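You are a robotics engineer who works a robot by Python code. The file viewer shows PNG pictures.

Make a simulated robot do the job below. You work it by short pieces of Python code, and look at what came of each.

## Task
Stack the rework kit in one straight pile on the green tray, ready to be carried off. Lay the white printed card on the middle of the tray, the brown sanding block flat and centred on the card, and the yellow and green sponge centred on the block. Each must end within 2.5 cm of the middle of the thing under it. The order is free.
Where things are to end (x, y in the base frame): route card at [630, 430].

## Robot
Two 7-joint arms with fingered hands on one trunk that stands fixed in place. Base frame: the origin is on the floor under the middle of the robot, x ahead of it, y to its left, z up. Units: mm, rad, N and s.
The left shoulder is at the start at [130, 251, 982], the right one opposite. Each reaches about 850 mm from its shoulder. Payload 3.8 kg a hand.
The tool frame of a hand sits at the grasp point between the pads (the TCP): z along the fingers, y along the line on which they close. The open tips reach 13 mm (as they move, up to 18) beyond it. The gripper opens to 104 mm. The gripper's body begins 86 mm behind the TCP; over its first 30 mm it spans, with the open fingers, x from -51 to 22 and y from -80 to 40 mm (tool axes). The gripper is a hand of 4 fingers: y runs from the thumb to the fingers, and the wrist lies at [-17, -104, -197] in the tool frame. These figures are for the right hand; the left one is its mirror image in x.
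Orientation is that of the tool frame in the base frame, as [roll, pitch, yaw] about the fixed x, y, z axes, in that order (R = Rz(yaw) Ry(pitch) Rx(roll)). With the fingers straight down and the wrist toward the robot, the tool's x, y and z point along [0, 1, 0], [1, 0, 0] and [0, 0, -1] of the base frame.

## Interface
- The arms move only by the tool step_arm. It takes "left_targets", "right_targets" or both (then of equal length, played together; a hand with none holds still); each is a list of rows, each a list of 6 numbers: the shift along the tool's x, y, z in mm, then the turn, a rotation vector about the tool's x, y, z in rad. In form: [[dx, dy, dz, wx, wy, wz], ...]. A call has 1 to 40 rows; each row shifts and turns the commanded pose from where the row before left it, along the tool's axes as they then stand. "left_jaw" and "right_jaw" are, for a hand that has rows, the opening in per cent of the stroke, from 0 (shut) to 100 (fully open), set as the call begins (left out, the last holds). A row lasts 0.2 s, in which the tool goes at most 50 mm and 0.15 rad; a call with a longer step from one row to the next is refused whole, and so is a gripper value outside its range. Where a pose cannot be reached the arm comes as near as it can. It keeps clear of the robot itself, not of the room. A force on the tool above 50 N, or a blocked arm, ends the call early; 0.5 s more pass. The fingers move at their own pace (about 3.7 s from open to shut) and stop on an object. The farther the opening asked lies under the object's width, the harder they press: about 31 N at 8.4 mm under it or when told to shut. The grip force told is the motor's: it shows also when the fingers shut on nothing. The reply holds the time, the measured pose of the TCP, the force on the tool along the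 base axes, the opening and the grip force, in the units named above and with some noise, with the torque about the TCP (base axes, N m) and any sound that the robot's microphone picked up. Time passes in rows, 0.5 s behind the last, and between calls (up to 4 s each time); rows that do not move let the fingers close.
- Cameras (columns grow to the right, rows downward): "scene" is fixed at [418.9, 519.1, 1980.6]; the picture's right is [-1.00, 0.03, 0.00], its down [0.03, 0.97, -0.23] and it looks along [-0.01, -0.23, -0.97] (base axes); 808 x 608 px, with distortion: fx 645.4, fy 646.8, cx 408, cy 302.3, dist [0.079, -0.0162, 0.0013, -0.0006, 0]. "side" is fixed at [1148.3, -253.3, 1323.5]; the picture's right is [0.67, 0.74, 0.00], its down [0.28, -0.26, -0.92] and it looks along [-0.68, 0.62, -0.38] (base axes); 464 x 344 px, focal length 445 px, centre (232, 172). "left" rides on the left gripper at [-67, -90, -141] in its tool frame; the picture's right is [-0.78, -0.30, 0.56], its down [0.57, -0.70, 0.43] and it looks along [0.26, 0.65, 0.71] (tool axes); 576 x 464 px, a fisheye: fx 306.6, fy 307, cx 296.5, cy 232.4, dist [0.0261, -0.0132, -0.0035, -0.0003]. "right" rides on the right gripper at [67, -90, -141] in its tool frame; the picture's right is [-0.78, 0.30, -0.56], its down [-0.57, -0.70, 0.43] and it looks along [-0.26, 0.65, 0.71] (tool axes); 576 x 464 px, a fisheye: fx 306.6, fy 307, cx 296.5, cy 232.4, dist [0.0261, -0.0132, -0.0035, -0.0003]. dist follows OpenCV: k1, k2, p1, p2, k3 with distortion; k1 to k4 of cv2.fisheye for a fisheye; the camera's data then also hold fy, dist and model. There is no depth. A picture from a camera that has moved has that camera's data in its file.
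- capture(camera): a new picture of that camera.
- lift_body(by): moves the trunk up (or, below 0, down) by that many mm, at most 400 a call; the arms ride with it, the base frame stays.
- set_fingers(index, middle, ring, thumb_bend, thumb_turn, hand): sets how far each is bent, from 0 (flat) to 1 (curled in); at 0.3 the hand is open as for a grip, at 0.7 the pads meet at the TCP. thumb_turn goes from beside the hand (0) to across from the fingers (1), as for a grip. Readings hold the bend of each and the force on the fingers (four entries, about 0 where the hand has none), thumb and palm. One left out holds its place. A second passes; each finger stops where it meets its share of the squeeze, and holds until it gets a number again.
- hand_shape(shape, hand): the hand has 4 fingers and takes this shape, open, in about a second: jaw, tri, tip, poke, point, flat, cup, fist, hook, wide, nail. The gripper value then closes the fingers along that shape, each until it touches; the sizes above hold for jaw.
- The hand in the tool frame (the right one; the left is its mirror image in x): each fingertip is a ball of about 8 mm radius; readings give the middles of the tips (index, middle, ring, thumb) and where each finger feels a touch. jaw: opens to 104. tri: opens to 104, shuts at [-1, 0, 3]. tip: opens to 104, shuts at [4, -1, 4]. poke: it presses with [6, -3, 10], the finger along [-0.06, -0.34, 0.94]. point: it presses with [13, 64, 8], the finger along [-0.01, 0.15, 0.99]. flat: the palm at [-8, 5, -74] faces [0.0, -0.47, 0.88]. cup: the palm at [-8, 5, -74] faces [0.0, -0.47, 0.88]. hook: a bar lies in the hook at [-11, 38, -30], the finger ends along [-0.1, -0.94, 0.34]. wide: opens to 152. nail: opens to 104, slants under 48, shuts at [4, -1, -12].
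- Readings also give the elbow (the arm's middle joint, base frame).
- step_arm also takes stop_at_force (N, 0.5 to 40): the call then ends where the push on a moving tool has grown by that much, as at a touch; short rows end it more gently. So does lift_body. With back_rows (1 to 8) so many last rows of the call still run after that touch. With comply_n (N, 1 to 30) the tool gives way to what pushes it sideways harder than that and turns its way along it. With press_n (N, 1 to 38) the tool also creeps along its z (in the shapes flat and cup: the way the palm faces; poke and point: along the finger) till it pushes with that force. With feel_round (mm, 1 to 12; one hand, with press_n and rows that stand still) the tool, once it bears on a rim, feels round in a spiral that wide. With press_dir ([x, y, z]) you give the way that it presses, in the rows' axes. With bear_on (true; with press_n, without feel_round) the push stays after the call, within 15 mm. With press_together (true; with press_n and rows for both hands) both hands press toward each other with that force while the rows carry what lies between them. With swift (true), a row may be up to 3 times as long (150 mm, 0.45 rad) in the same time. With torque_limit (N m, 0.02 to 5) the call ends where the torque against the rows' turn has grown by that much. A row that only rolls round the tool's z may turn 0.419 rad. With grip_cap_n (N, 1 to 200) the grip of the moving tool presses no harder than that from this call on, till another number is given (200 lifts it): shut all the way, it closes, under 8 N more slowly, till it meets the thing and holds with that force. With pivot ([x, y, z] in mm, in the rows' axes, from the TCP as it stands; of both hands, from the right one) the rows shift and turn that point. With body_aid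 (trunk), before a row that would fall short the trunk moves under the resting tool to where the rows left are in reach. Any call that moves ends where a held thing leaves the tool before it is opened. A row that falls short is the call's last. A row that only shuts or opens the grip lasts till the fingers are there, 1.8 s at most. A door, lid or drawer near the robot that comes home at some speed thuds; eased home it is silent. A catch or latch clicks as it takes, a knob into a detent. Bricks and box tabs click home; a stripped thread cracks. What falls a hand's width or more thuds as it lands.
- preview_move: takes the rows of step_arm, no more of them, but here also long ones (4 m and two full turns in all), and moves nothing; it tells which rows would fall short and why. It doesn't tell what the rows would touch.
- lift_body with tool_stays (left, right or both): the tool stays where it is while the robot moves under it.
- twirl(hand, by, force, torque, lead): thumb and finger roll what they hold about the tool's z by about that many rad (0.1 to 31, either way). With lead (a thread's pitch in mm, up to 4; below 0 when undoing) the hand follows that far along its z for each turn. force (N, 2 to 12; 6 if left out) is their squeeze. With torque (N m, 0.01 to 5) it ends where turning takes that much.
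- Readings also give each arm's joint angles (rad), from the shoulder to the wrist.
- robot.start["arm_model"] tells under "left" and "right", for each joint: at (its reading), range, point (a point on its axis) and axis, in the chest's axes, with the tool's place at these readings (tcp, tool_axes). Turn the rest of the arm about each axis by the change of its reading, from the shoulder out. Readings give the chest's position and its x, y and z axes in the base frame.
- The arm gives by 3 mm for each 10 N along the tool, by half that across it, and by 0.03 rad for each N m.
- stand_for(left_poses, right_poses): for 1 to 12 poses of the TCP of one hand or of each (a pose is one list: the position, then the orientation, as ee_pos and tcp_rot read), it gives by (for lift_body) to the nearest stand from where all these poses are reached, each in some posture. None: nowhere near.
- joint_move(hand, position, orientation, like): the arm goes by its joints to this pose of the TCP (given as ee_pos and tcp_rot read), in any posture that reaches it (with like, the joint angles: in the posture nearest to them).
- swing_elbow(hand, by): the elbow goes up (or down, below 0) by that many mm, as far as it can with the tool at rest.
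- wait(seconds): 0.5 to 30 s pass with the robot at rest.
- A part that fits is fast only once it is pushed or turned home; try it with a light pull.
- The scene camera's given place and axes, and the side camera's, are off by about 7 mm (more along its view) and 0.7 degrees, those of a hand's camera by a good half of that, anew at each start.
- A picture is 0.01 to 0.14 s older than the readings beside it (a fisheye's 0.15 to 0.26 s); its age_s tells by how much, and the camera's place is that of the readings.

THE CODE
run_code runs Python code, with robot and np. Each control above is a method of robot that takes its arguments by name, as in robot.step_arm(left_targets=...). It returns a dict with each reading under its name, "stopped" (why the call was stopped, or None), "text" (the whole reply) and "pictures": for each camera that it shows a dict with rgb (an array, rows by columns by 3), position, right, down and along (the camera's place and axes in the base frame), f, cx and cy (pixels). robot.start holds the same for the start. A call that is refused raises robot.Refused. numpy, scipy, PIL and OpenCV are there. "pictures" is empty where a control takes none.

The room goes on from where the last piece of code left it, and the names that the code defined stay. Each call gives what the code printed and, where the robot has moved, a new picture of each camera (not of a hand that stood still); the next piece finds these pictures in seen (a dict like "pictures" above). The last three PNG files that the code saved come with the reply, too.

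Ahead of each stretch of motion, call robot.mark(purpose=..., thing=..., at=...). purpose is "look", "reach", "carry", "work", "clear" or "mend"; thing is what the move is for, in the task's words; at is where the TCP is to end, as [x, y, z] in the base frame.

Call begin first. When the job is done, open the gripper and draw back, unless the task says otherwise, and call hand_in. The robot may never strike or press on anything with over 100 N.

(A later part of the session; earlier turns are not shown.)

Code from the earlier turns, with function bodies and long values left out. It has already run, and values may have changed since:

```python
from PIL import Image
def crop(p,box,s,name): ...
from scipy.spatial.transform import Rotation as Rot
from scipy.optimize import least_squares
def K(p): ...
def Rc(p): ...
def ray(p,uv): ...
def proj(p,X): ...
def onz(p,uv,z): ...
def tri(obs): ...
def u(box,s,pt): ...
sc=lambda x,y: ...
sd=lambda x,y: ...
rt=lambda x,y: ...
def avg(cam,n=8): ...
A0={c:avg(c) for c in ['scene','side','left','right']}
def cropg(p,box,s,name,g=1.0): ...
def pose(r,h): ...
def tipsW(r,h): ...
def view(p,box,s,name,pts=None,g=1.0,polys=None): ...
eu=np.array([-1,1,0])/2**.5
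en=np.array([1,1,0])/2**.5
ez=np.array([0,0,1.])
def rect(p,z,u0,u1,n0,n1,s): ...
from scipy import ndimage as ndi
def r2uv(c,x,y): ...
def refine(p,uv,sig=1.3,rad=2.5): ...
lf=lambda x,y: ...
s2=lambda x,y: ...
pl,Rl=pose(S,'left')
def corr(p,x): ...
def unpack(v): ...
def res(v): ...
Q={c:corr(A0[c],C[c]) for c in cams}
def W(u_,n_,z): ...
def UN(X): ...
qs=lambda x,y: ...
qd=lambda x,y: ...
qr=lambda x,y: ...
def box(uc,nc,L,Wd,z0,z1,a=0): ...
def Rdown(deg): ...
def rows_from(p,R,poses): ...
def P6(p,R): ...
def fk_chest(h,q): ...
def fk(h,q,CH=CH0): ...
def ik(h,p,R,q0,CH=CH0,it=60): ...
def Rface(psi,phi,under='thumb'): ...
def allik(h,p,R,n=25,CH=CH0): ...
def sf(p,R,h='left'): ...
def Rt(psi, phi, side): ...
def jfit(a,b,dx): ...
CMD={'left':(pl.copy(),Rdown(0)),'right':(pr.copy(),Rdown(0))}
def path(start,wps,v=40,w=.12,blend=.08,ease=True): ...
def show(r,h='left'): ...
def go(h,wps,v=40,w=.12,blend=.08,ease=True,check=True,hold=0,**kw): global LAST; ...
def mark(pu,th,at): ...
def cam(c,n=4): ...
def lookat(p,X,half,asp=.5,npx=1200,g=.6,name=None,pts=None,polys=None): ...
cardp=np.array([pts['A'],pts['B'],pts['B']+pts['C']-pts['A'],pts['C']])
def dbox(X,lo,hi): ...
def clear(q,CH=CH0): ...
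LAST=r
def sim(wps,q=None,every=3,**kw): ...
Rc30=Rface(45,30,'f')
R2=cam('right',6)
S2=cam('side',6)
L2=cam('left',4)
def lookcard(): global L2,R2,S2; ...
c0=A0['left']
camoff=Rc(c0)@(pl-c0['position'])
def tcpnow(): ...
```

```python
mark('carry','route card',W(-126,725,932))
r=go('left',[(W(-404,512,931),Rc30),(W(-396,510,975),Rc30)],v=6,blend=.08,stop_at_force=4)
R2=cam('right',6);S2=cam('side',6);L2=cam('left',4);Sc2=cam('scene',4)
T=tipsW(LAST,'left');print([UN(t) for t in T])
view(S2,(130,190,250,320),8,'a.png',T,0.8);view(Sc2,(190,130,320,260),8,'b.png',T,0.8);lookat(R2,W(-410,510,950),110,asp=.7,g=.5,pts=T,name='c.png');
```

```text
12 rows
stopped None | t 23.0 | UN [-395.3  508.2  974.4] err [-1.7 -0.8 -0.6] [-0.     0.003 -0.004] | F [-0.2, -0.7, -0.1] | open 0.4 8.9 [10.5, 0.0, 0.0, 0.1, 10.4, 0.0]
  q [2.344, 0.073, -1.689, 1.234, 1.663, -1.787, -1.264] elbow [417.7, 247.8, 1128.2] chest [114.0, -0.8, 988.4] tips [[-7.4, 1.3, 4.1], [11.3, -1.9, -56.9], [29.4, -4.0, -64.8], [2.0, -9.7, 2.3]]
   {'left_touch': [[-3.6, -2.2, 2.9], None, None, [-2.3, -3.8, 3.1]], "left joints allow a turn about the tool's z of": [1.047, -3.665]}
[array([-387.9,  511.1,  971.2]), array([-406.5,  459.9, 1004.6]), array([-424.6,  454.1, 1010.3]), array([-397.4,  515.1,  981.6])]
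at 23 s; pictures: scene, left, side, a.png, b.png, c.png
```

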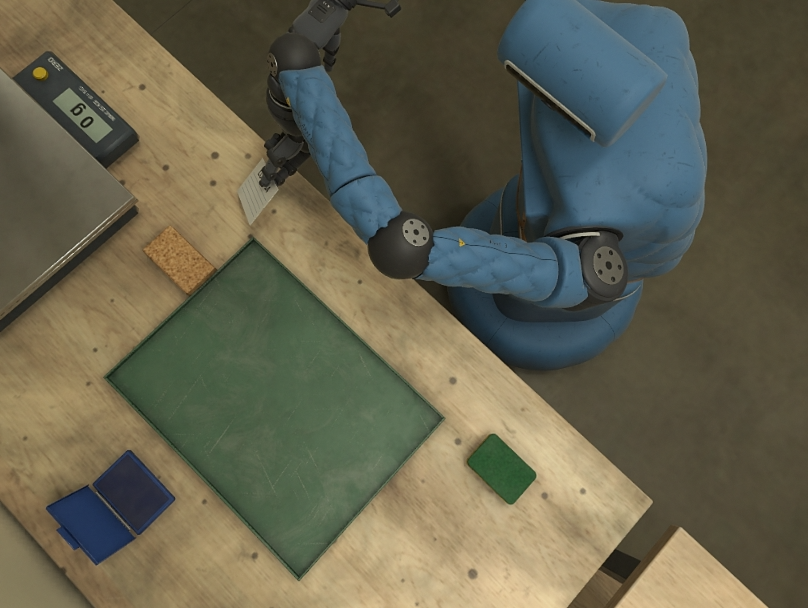

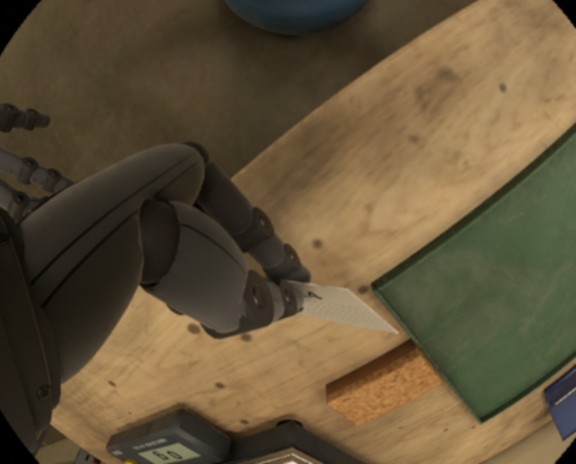

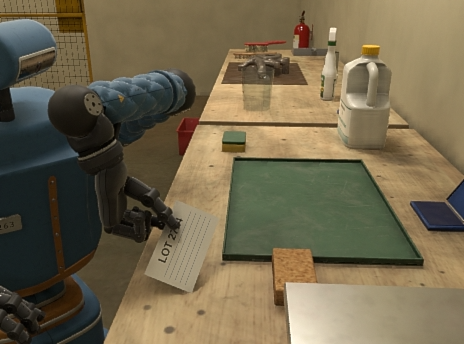

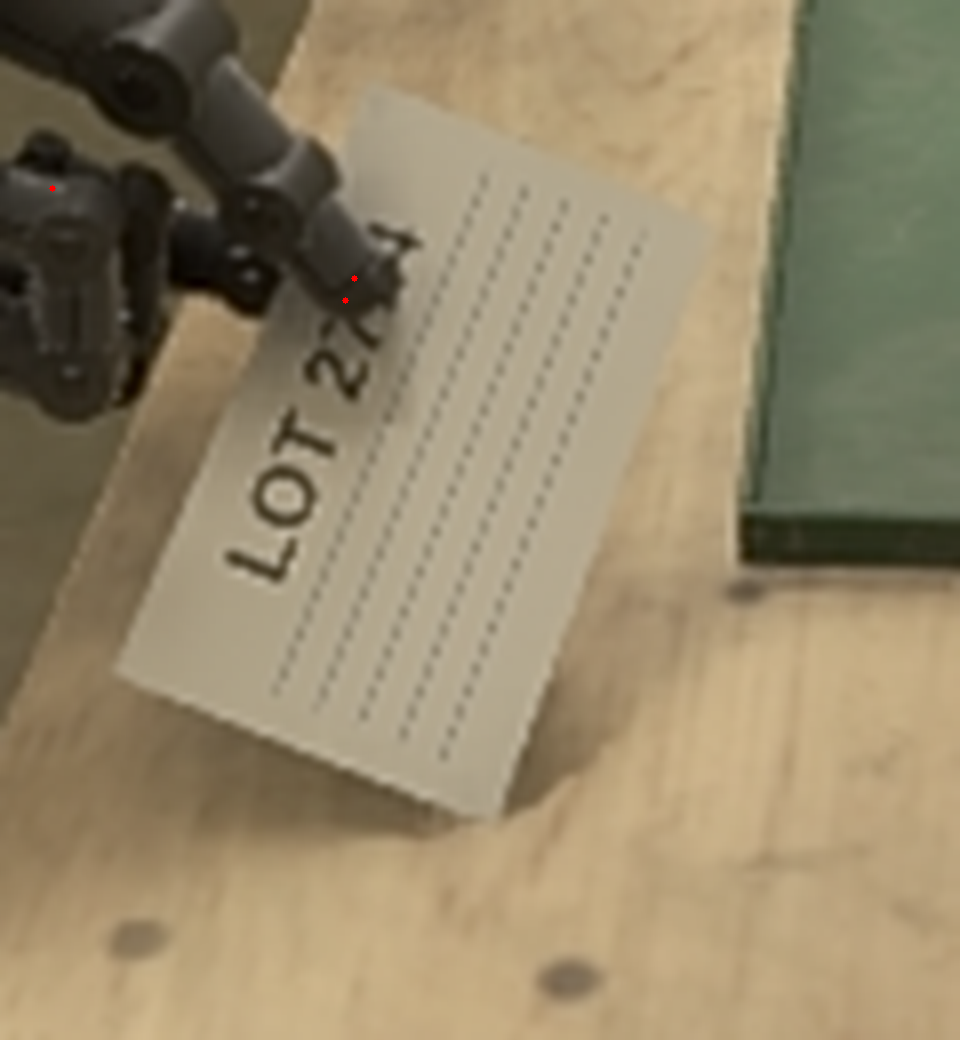

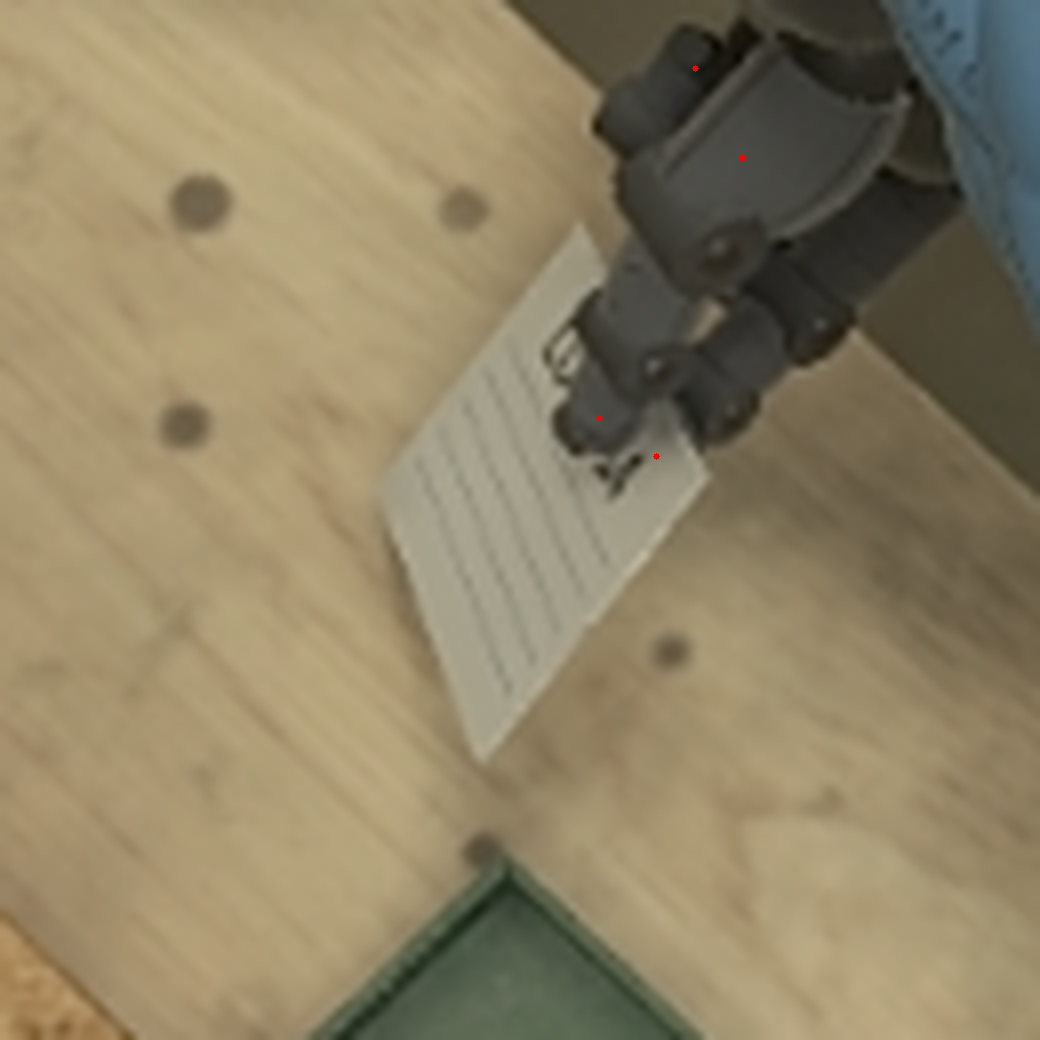

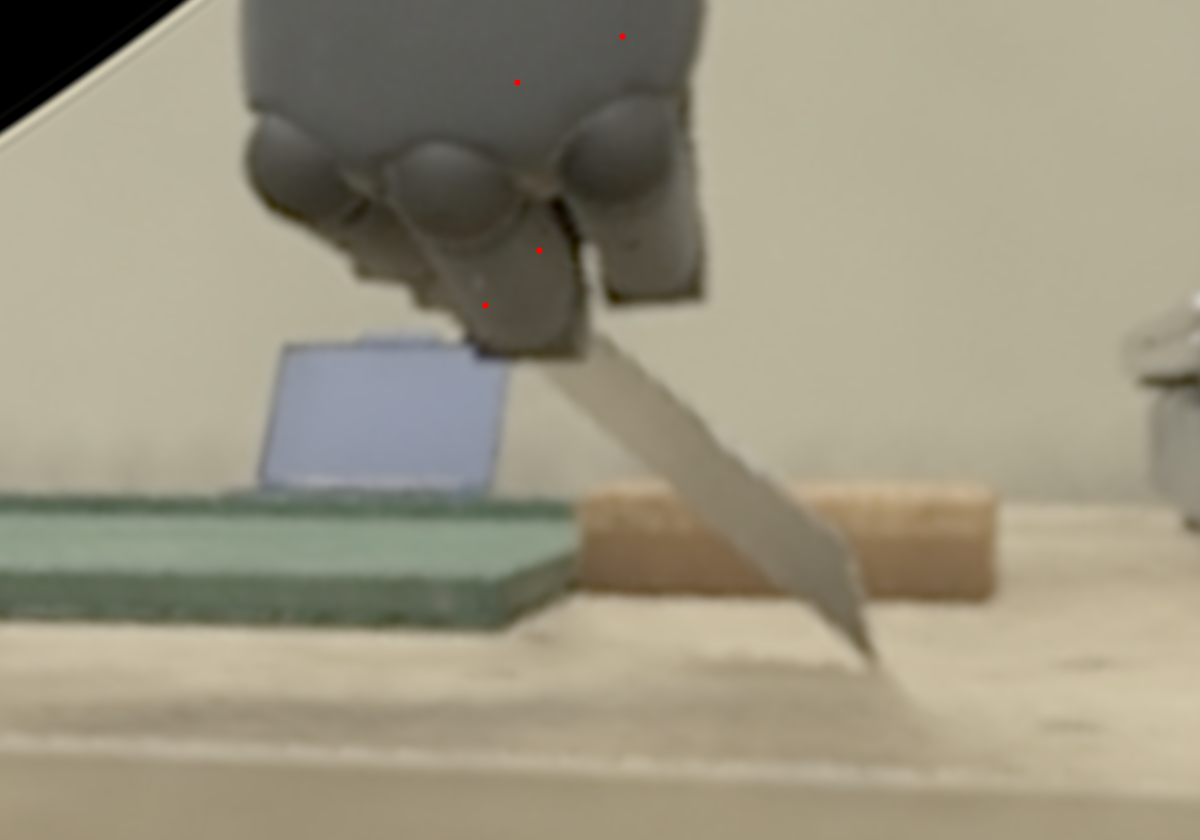

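```python
CM=np.array([[-63.5,-38,0],[63.5,-38,0],[63.5,38,0],[-63.5,38,0.]])*[-1,1,1]  # A,B,D,C ; card x = -u, y = n
def fitcard(obs,x0):
    f=lambda x:np.concatenate([proj(p,x[:3]+Rot.from_rotvec(x[3:]).apply(CM[i]))[0]-np.array(uv) for p,i,uv in obs])
    s=least_squares(f,x0); return s.x[:3],Rot.from_rotvec(s.x[3:]).as_matrix(),s.fun.round(1)
ob=[(S2,i,u((130,190),8,xy)) for i,xy in enumerate([(113,670),(367,80),(716,226),(497,823)])]+[(Sc2,i,u((190,130),8,xy)) for i,xy in enumerate([(582,220),(710,479),(483,767),(376,493)])]
cc,Rcd,e=fitcard(ob,np.r_[W(-410,540,950),0,0,-.785]);print(e)
print([UN(cc+Rcd@c) for c in CM]);p_,R_=pose(LAST,'left');print('in tool',R_.T@(cc-p_));print(R_.T@Rcd)
Rlev=Rc30@Rot.from_rotvec([0,0,np.radians(-36)]).as_matrix()
print([UN(Rlev@R_.T@(cc+Rcd@c-p_)) for c in CM])
sim([(W(-375,520,1005),Rc30@Rot.from_rotvec([0,0,np.radians(-14)]).as_matrix()),(W(-300,585,1005),Rlev),(W(-126,725,970),Rlev),(W(-126,725,935),Rlev)],blend=0)
Image.fromarray(rect(Sc2,914.5,-520,300,480,960,1.5)).save('a.png')
```

```text
[ 0.2  0.3  0.2 -0.2 -0.  -0.2 -0.3  0.1 -0.1  0.2 -0.   0.   0.2 -0.  -0.  -0.3]
[array([-457. ,  478.4,  931.2]), array([-360.5,  512.7, 1006.3]), array([-361.8,  582.5,  976.1]), array([-458.3,  548.1,  901. ])]
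in tool [14.048  6.714 29.663]
[[ 0.762  0.014  0.648]
 [ 0.645 -0.117 -0.756]
 [ 0.065  0.993 -0.098]]
[array([-80.7,  -6.3,  -3. ]), array([45.7, -8.8,  9.2]), array([ 50. ,  60.5, -21.8]), array([-76.3,  63. , -34. ])]
0 [-392.1  511.8  980.5] [ 2.36  0.1  -1.68  1.26  1.66 -1.77 -1.23] 0.001 el [ 417.  251. 1133.]
3 [-351.   540.8 1005. ] [ 2.41  0.35 -1.64  1.54  1.6  -1.66 -0.95] 0.0 el [ 399.  329. 1145.]
6 [-280.1  601.  1001. ] [ 2.42  0.69 -1.64  1.83  1.48 -1.54 -0.8 ] 0.0 el [ 358.  430. 1124.]
9 [-193.2  670.9  983.5] [ 2.41  1.   -1.66  1.93  1.45 -1.51 -1.  ] 0.0 el [ 301.  503. 1086.]
12 [-126.   725.   950.1] [ 2.38  1.23 -1.69  1.96  1.41 -1.43 -1.2 ] 0.0 el [ 249.  543. 1048.]
13 [-126.  725.  935.] [ 2.35  1.25 -1.71  1.98  1.39 -1.4  -1.19] 0.0 el [ 247.  544. 1043.]
every row is in reach
at 23 s; pictures: scene, side, a.png
```

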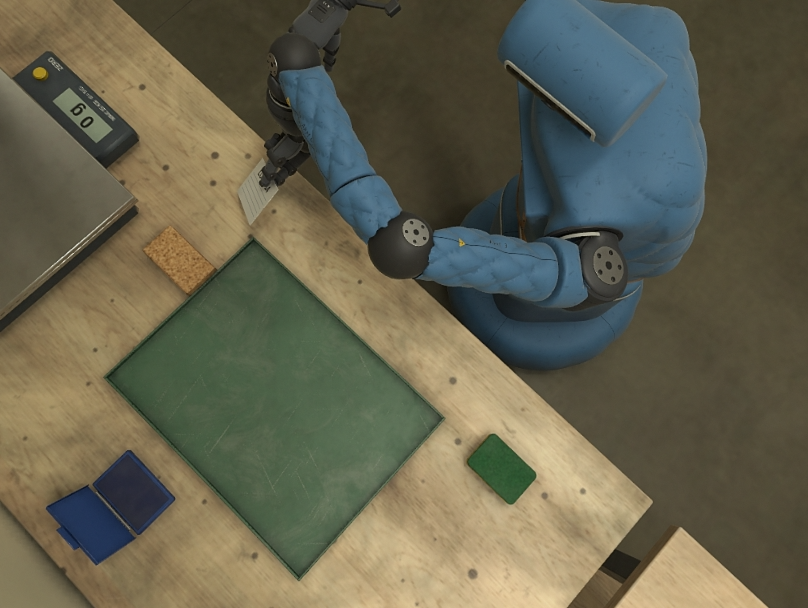

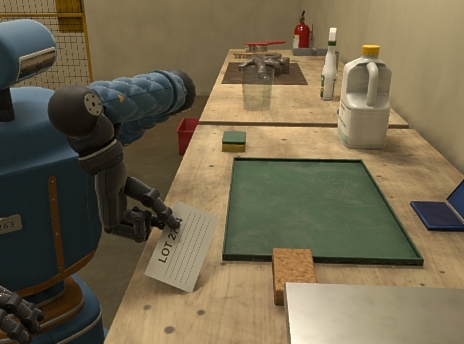

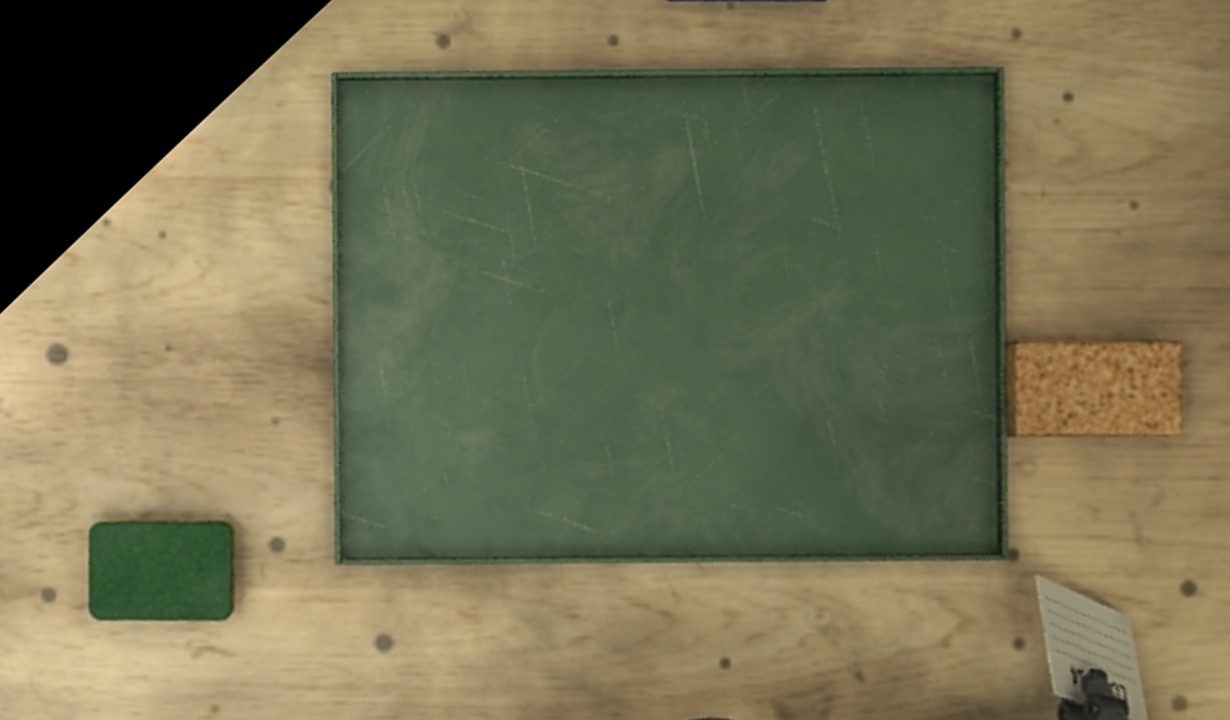

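```python
rz=lambda d:Rot.from_rotvec([0,0,np.radians(d)]).as_matrix()
mark('carry','route card',W(-128,722,934))
r=go('left',[(W(-378,520,1005),Rc30@rz(-14)),(W(-290,595,1005),Rlev),(W(-128,722,965),Rlev)],v=30,w=.09,blend=.08,grip_cap_n=5)
S2=cam('side',6);L2=cam('left',4);Sc2=cam('scene',4);R2=cam('right',4)
T=tipsW(LAST,'left');print([UN(t) for t in T])
view(S2,(240,130,360,230),9,'a.png',T,0.8);view(Sc2,(200,345,330,465),8,'b.png',T,0.8);lookat(R2,W(-130,720,950),150,asp=.6,g=.5,pts=T,name='c.png');
```

```text
16 rows
stopped None | t 27.2 | UN [-129.   719.6  964.2] err [-1.  -2.4 -0.8] [ 0.003  0.007 -0.   ] | F [-0.2, 0.9, -0.7] | open 0.4 4.8 [7.4, 0.0, 0.1, 0.0, 7.4, 0.0]
  q [2.412, 1.204, -1.695, 1.937, 1.436, -1.457, -1.201] elbow [252.0, 540.2, 1058.4] chest [112.9, 0.7, 990.0] tips [[-6.8, 2.4, 4.2], [10.0, -1.3, -55.5], [29.9, -4.9, -62.9], [2.0, -9.7, 2.3]]
   {'left_touch': [[-3.0, -3.2, 3.0], None, None, [-2.3, -3.5, 3.3]], "left joints allow a turn about the tool's z of": [2.618, -2.618]}
[array([-124.8,  720.2,  957. ]), array([-136.5,  675.1,  998. ]), array([-150.6,  676. , 1014.3]), array([-124.9,  726.1,  970.9])]
at 27 s; pictures: scene, left, side, a.png, b.png, c.png
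```

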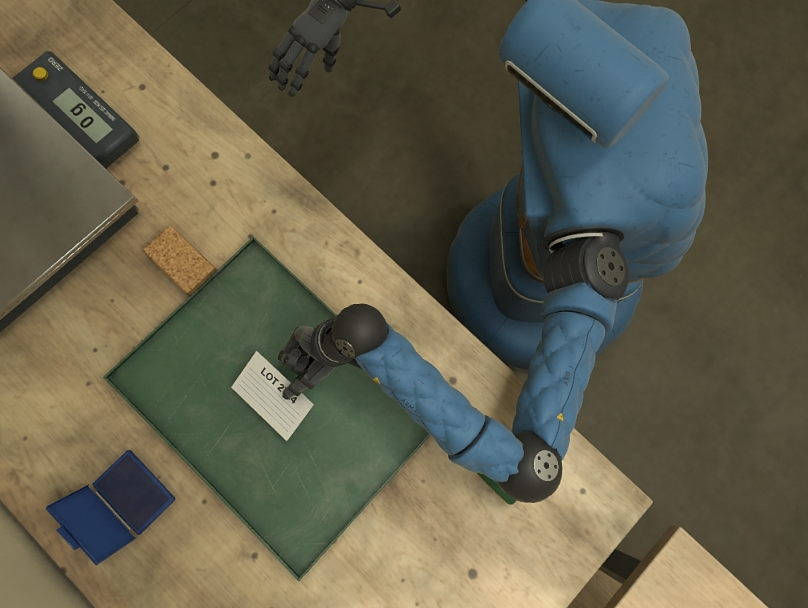

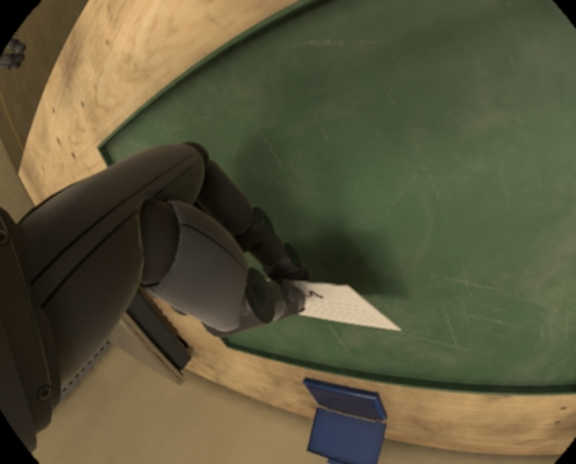

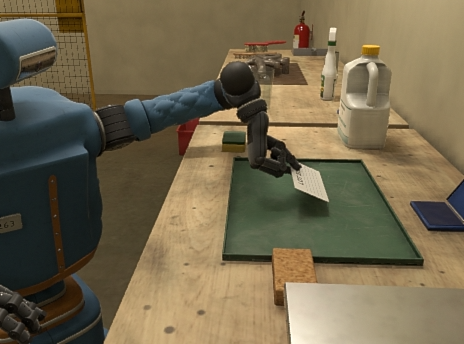

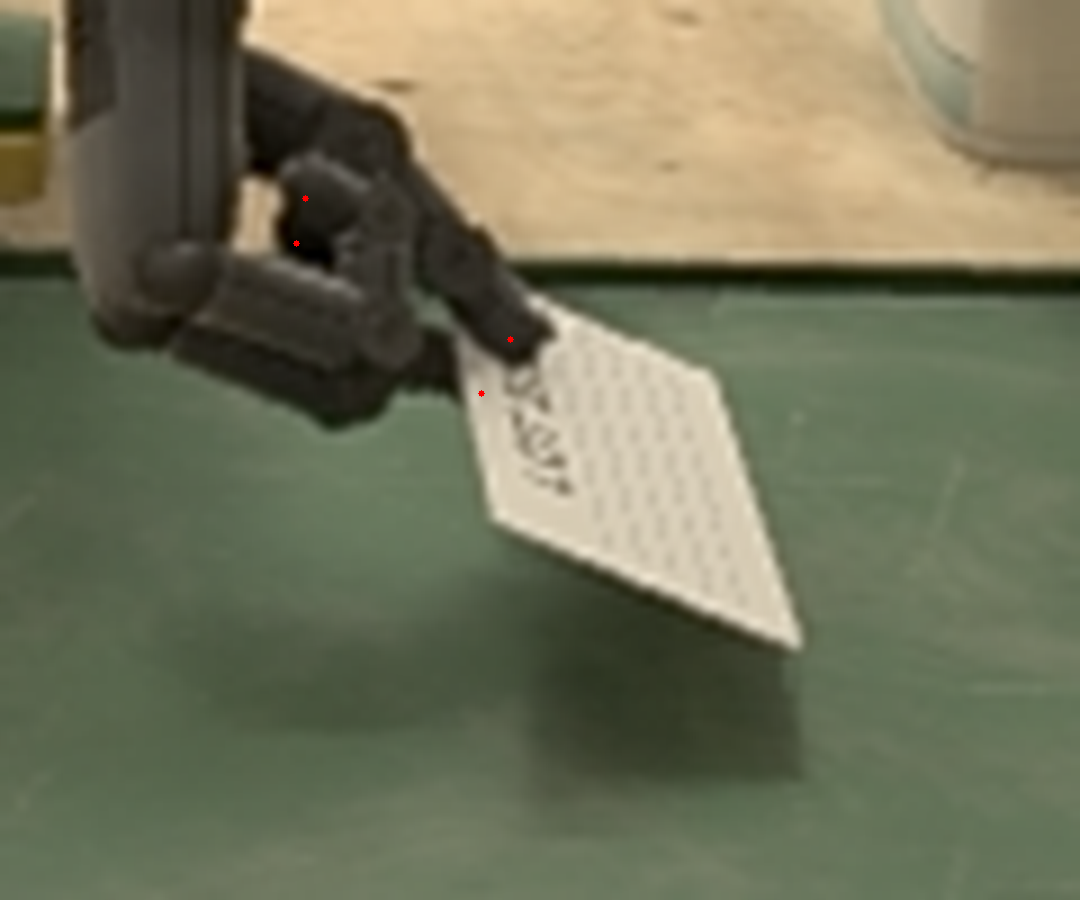

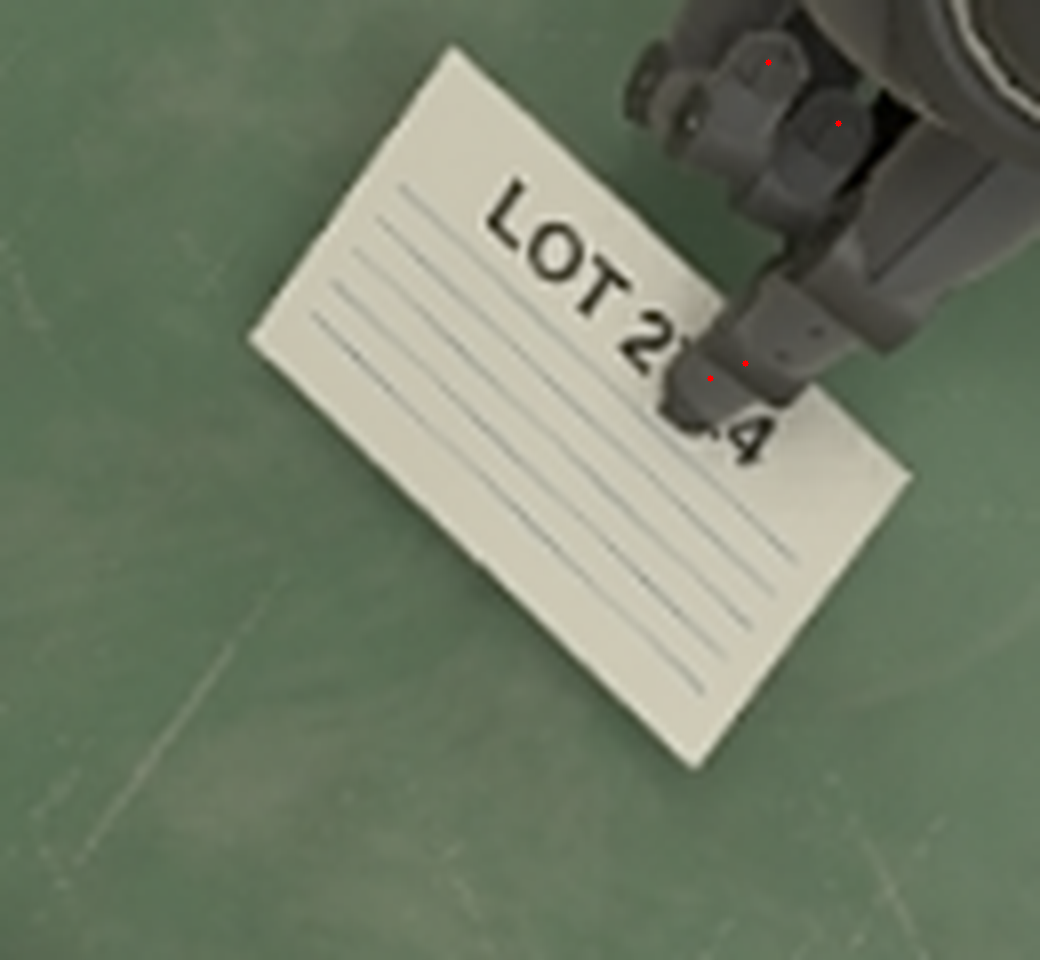

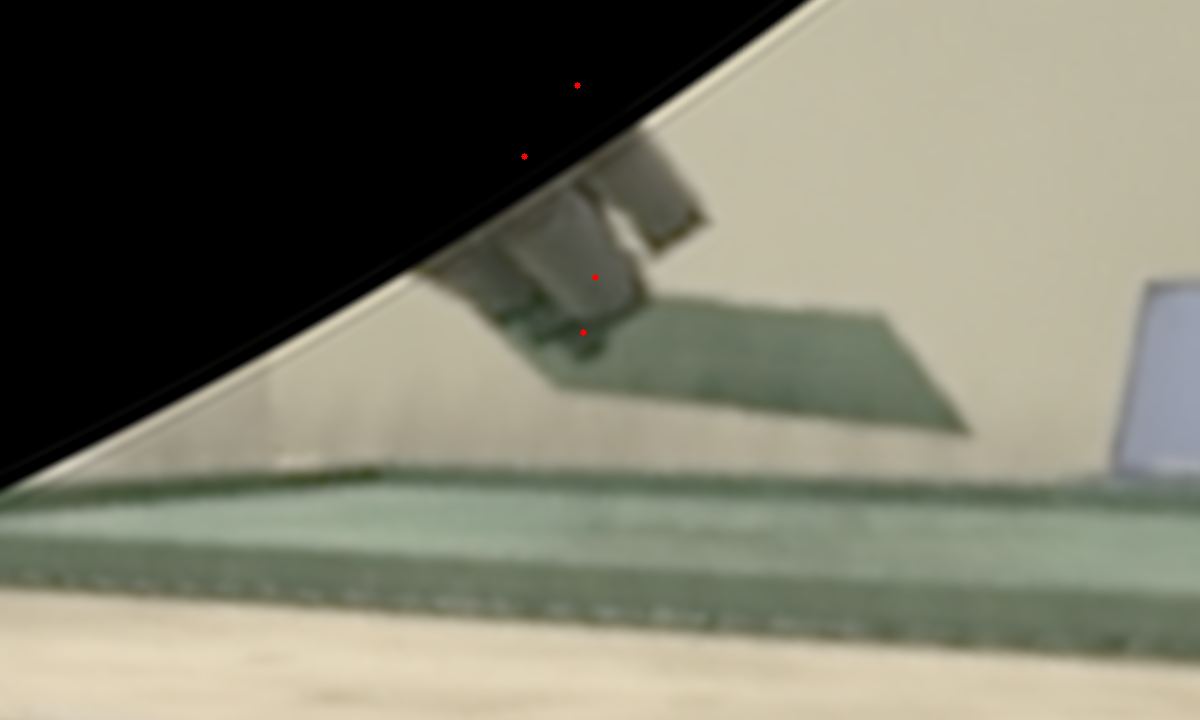

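```python
ob=[(S2,i,u((240,130),9,xy)) for i,xy in [(0,(489,520)),(2,(713,371)),(3,(805,652))]]+[(Sc2,i,u((200,345),8,xy)) for i,xy in enumerate([(453,42),(915,476),(695,772),(246,339)])]
cc,Rcd,e=fitcard(ob,np.r_[W(-140,750,950),0,0,-.785]);print(e)
cw=np.array([cc+Rcd@c for c in CM]);print([UN(c) for c in cw])
p_=np.mean([tcpnow() for _ in range(3)],0);print(UN(p_),UN(pose(LAST,'left')[0]))
# turn that makes the far edge level and parallel to the tray
ex=Rcd[:,0];tx=-eu*np.cos(.009)+en*np.sin(.009)
dR=Rot.from_rotvec(np.cross(ex,tx));print(np.degrees(dR.as_rotvec()))
rel=dR.apply(cw-p_);print([UN(c) for c in rel]);print('tips',[UN(c) for c in dR.apply(T-pose(LAST,'left')[0])])
Rpl=dR.as_matrix()@CMD['left'][1];print('axes in u,n,z',[UN(100*Rpl[:,k]) for k in range(3)])
# tray floor height from scratches: compare rectified left and scene views
def hp(im): g=im.astype(float).mean(2); return ndi.gaussian_filter(g,1.5)-ndi.gaussian_filter(g,8)
for z in np.arange(898,911,1.5):
    a=hp(rect(Sc2,z,-60,10,780,890,2));b=hp(rect(L2,z,-60,10,780,890,2));print(z,round(np.corrcoef(a.ravel(),b.ravel())[0,1],3),end='; ')
```

```text
[ 0.3  0.2  0.1  0.3 -0.3 -0.6  0.2  0.4 -0.3 -0.2 -0.2 -0.2  0.2 -0.1]
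[array([-209.5,  716.1,  962.7]), array([-83.1, 712. , 974.2]), array([-78. , 781.4, 943.8]), array([-204.5,  785.5,  932.3])]
[-128.7  720.8  967.2] [-129.   719.6  964.2]
[-3.648 -3.715 -1.338]
[array([-80.7,  -6.7,   2.9]), array([46.3, -7.8,  2.9]), array([ 46.9,  61.8, -27.7]), array([-80.1,  62.9, -27.8])]
tips [array([ 3.5,  0.7, -7.6]), array([ -3.4, -44.7,  34.3]), array([-16. , -44. ,  51.8]), array([4.5, 6.6, 6.3])]
axes in u,n,z [array([-76.6,  27.5,  58.1]), array([-63.9, -41.8, -64.5]), array([ -6.6,  86.6, -49.6])]
898.0 -0.125; 899.5 -0.148; 901.0 -0.161; 902.5 -0.15; 904.0 -0.015; 905.5 0.374; 907.0 0.739; 908.5 0.603; 910.0 0.225;
at 27 s; pictures: none, as the robot has not moved
```

```python
for z in np.arange(901,910,1.):
    a=hp(rect(Q['scene'],z,-300,20,620,880,1));b=hp(rect(Q['side'],z,-300,20,620,880,1));c=hp(rect(Q['left'],z,-300,20,620,800,1));a2=hp(rect(Q['scene'],z,-300,20,620,800,1))
    print(z,round(np.corrcoef(a.ravel(),b.ravel())[0,1],3),round(np.corrcoef(a2.ravel(),c.ravel())[0,1],3),end='; ')
print()
mark('carry','route card',W(-126.5,727.5,931))
r=go('left',[(W(-126.5,727.5,942),Rpl),(W(-126.5,727.5,931),Rpl)],v=6,w=.03,stop_at_force=3)
S2=cam('side',6);Sc2=cam('scene',4);R2=cam('right',4)
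T=tipsW(LAST,'left');print([UN(t) for t in T])
tg=box(-144,749.5,127,76,906,906)[:1]
view(S2,(240,140,360,240),9,'a.png',T,0.8,tg);view(Sc2,(200,345,330,465),8,'b.png',T,0.8,tg);lookat(R2,W(-130,720,930),150,asp=.5,g=.5,pts=T,name='c.png');
```

```text
901.0 0.017 0.409; 902.0 0.107 0.457; 903.0 0.264 0.497; 904.0 0.461 0.527; 905.0 0.601 0.541; 906.0 0.591 0.54; 907.0 0.445 0.523; 908.0 0.262 0.493; 909.0 0.125 0.451; 
8 rows
stopped None | t 29.2 | UN [-127.6  726.4  931.7] err [ 0.  -1.6  0.7] [-0.003  0.004 -0.   ] | F [-0.2, 0.7, 0.9] | open 0.4 5.1 [7.0, 0.0, 0.1, 0.0, 7.3, 0.0]
  q [2.332, 1.302, -1.7, 2.007, 1.379, -1.302, -1.187] elbow [232.2, 552.2, 1033.6] chest [112.8, 0.7, 990.1] tips [[-6.8, 2.4, 4.2], [10.0, -1.3, -55.5], [29.9, -4.9, -62.9], [2.0, -9.7, 2.3]]
   {'left_touch': [[-4.0, -1.5, 2.0], None, None, [-2.2, -4.1, 2.5]], "left joints allow a turn about the tool's z of": [2.793, -2.618]}
[array([-124.2,  727.1,  924.1]), array([-130.8,  681.8,  966.1]), array([-143.3,  682.5,  983.7]), array([-123.1,  733. ,  937.9])]
at 29 s; pictures: scene, left, side, a.png, b.png, c.png
```

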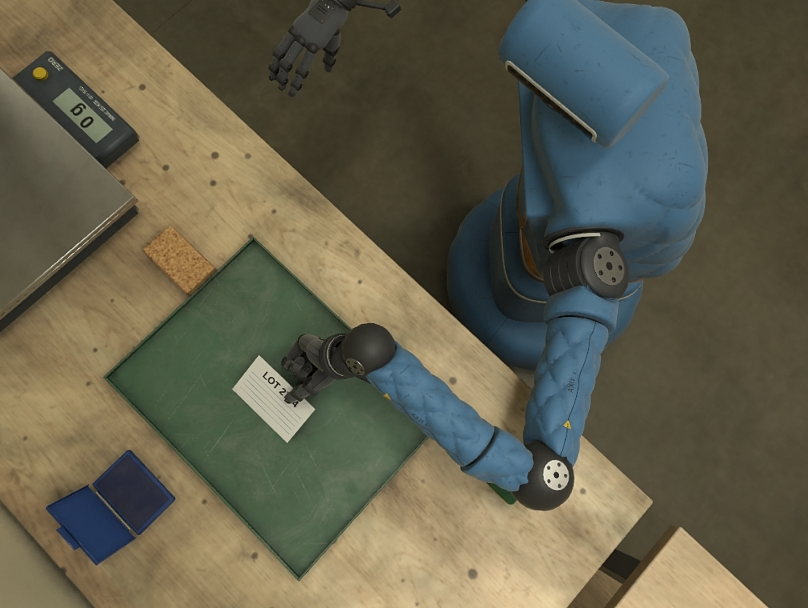

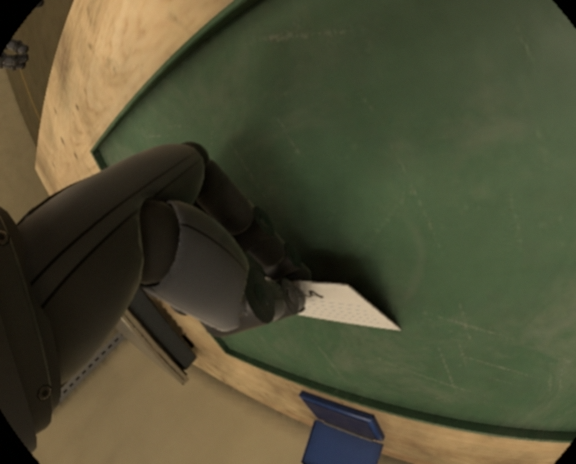

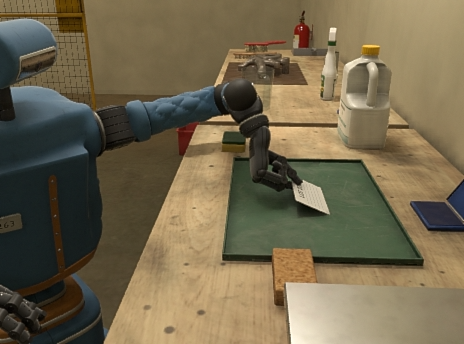

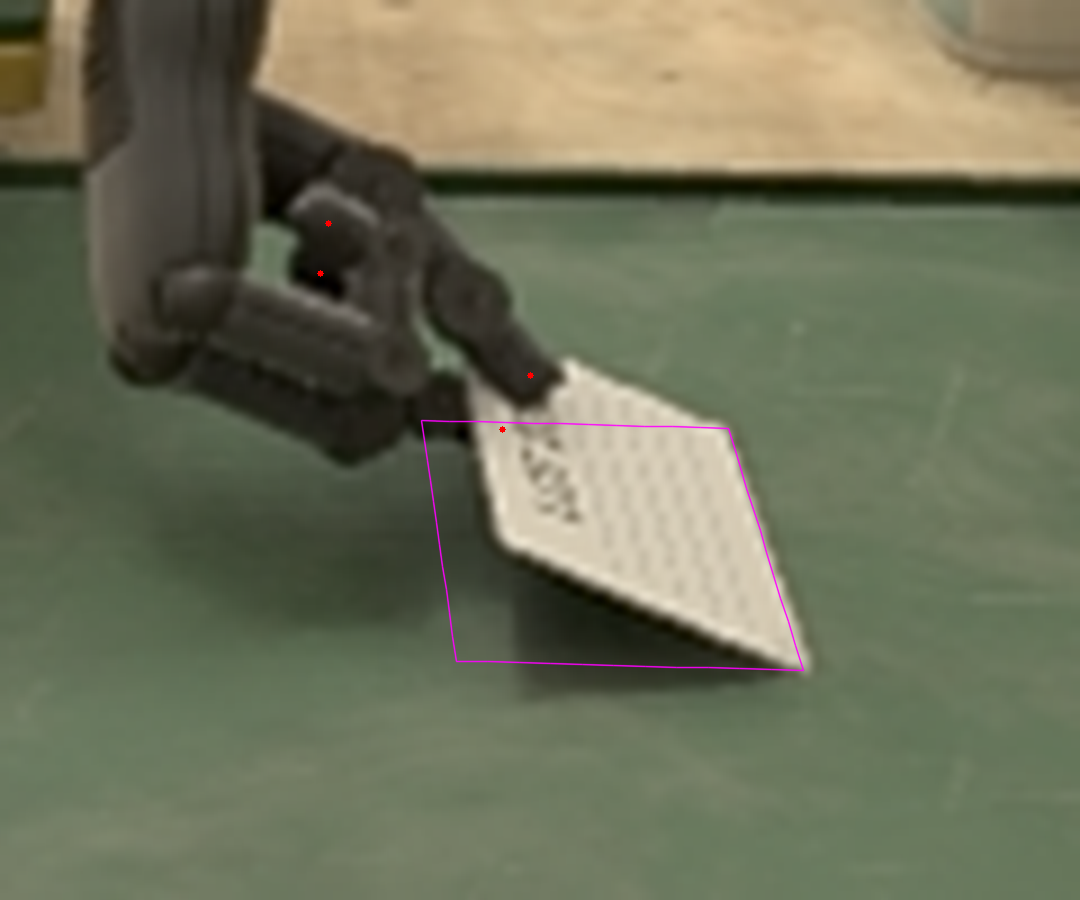

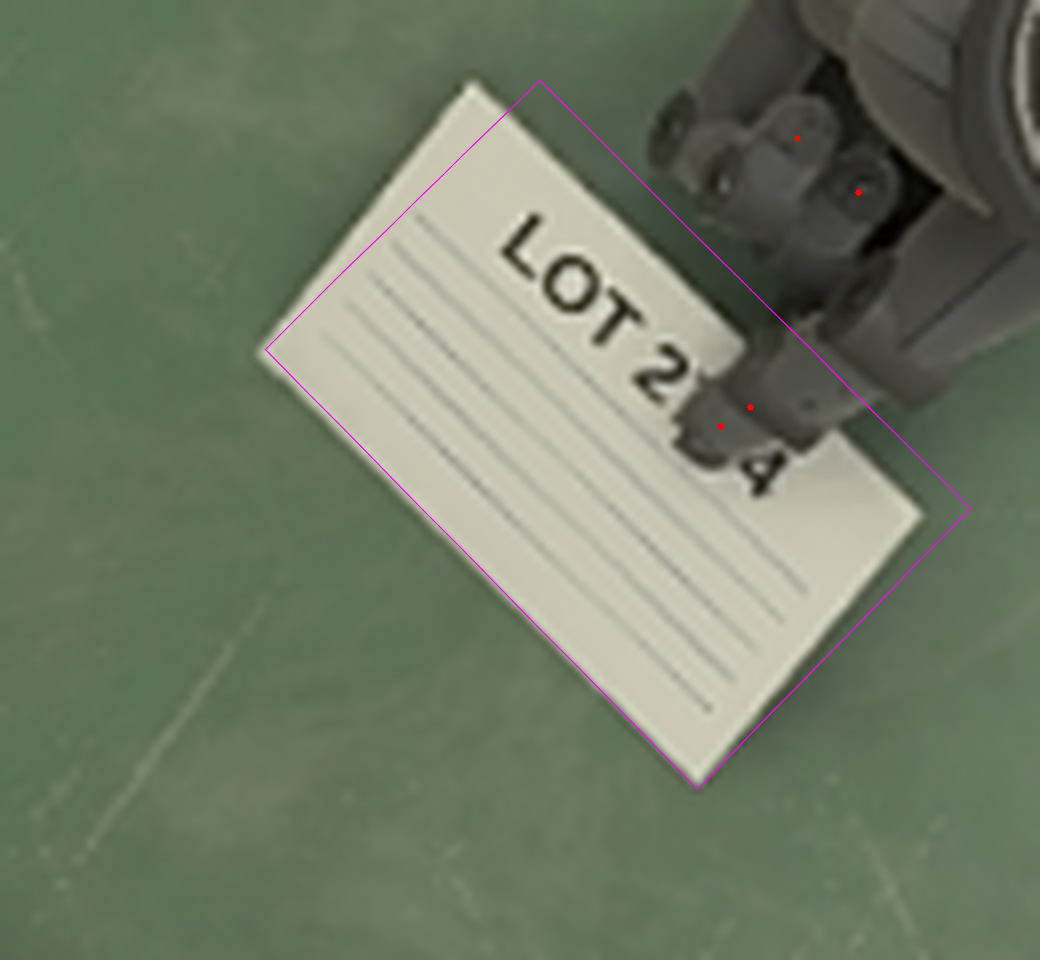

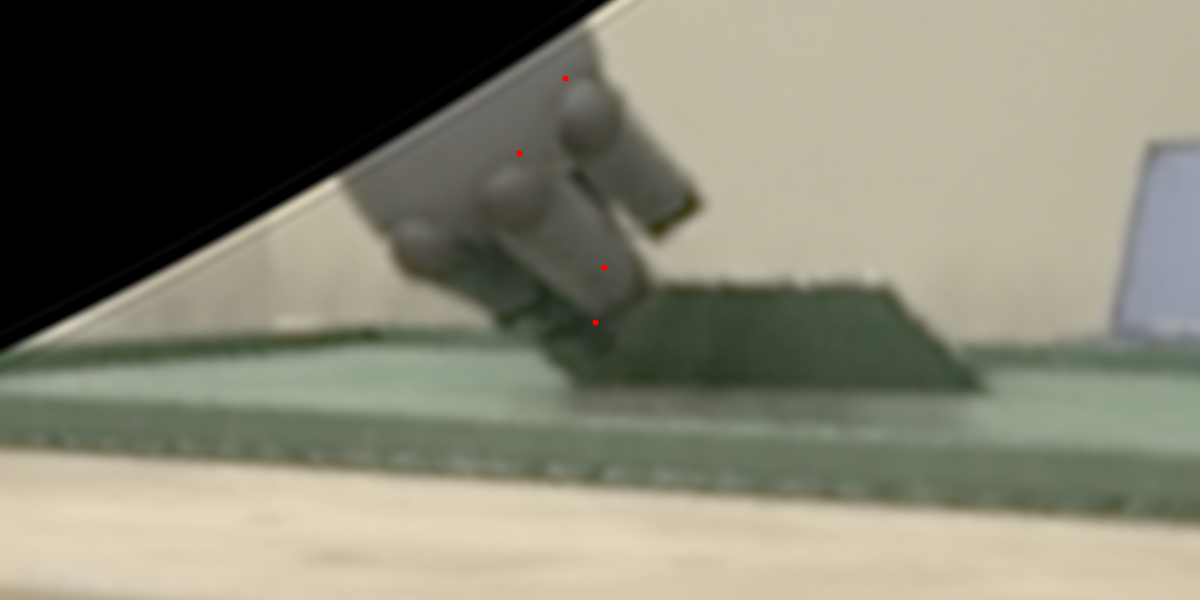

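```python
p0,R0=CMD['left'];i0=np.array([-6.8,2.4,4.2]);i1_=np.array([-8.5,21,5.]);b0=p0+R0@i0
ps=[]
# (share of the opening, pitch, index back, index down)
sched=[(.35,1,0,0),(.55,3,0,.5),(.75,6,.3,1),(.92,10,.8,1.5),(1,15,1.8,2),(1,21,3.2,2.7),(1,27,4.6,3.4),(1,33,6,4),(1,38,7.5,4.5),(1,42,10,5),(1,45,14,5),(1,47,20,4.5),(1,48,27,3),(1,48,32,-3),(1,48,34,-14),(1,48,34,-24)]
for f,a,bk,dn in sched:
    R=Rot.from_rotvec(eu*np.radians(a)).as_matrix()@R0; ps.append((b0-bk*en-dn*ez-R@(i0+f*(i1_-i0)),R))
print([UN(100*ps[-1][1][:,2])],[UN(p+R@[-1,-23,2.5]) for p,R in ps[7:]])
rows=rows_from(p0,R0,ps);t=robot.preview_move(left_targets=rows)['text'].split('\n')[0];print(t)
if 'every row' in t and ps[-1][1][2,2]<-.9:
    mark('clear','route card',ps[-1][0])
    r=robot.step_arm(left_targets=rows,left_jaw=28);CMD['left']=ps[-1];LAST=r;show(r)
    S2=cam('side',6);Sc2=cam('scene',4);T=tipsW(LAST,'left');print([UN(t) for t in T])
    view(S2,(240,140,360,240),9,'a.png',T,0.8,tg);view(Sc2,(200,330,340,465),8,'b.png',T,0.8,tg)
```

```text
[array([ -6.6,  21. , -97.5])] [array([-100.6,  756.1,  938. ]), array([-100.6,  756.1,  934.4]), array([-100.6,  754.6,  931.4]), array([-100.6,  751.2,  929.5]), array([-100.6,  745.6,  928.7]), array([-100.6,  738.8,  929.6]), array([-100.6,  733.8,  935.6]), array([-100.6,  731.8,  946.6]), array([-100.6,  731.8,  956.6])]
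every row is in reach
stopped None | t 32.8 | UN [-117.   712.5  955.2] err [-0.6 -2.1 -1.2] [-0.001  0.006  0.001] | F [-0.5, -1.1, 0.1] | open 30.1 0.0 [0.0, 0.0, 0.0, 0.0, 0.1, 0.1]
  q [2.309, 1.08, -1.634, 1.239, 2.182, -1.705, -1.424] elbow [295.2, 520.8, 1059.9] chest [115.8, 0.9, 987.0] tips [[-8.9, 22.0, 4.1], [11.1, -4.3, -45.9], [29.4, -6.6, -54.2], [-0.6, -24.2, 2.9]]
   {"left joints allow a turn about the tool's z of": [1.571, -4.363]}
[array([-124.5,  691.1,  947. ]), array([-119.9,  713.2, 1002.5]), array([-131.9,  724.5, 1014.2]), array([-101.2,  731.1,  955.1])]
at 33 s; pictures: scene, left, side, a.png, b.png
```

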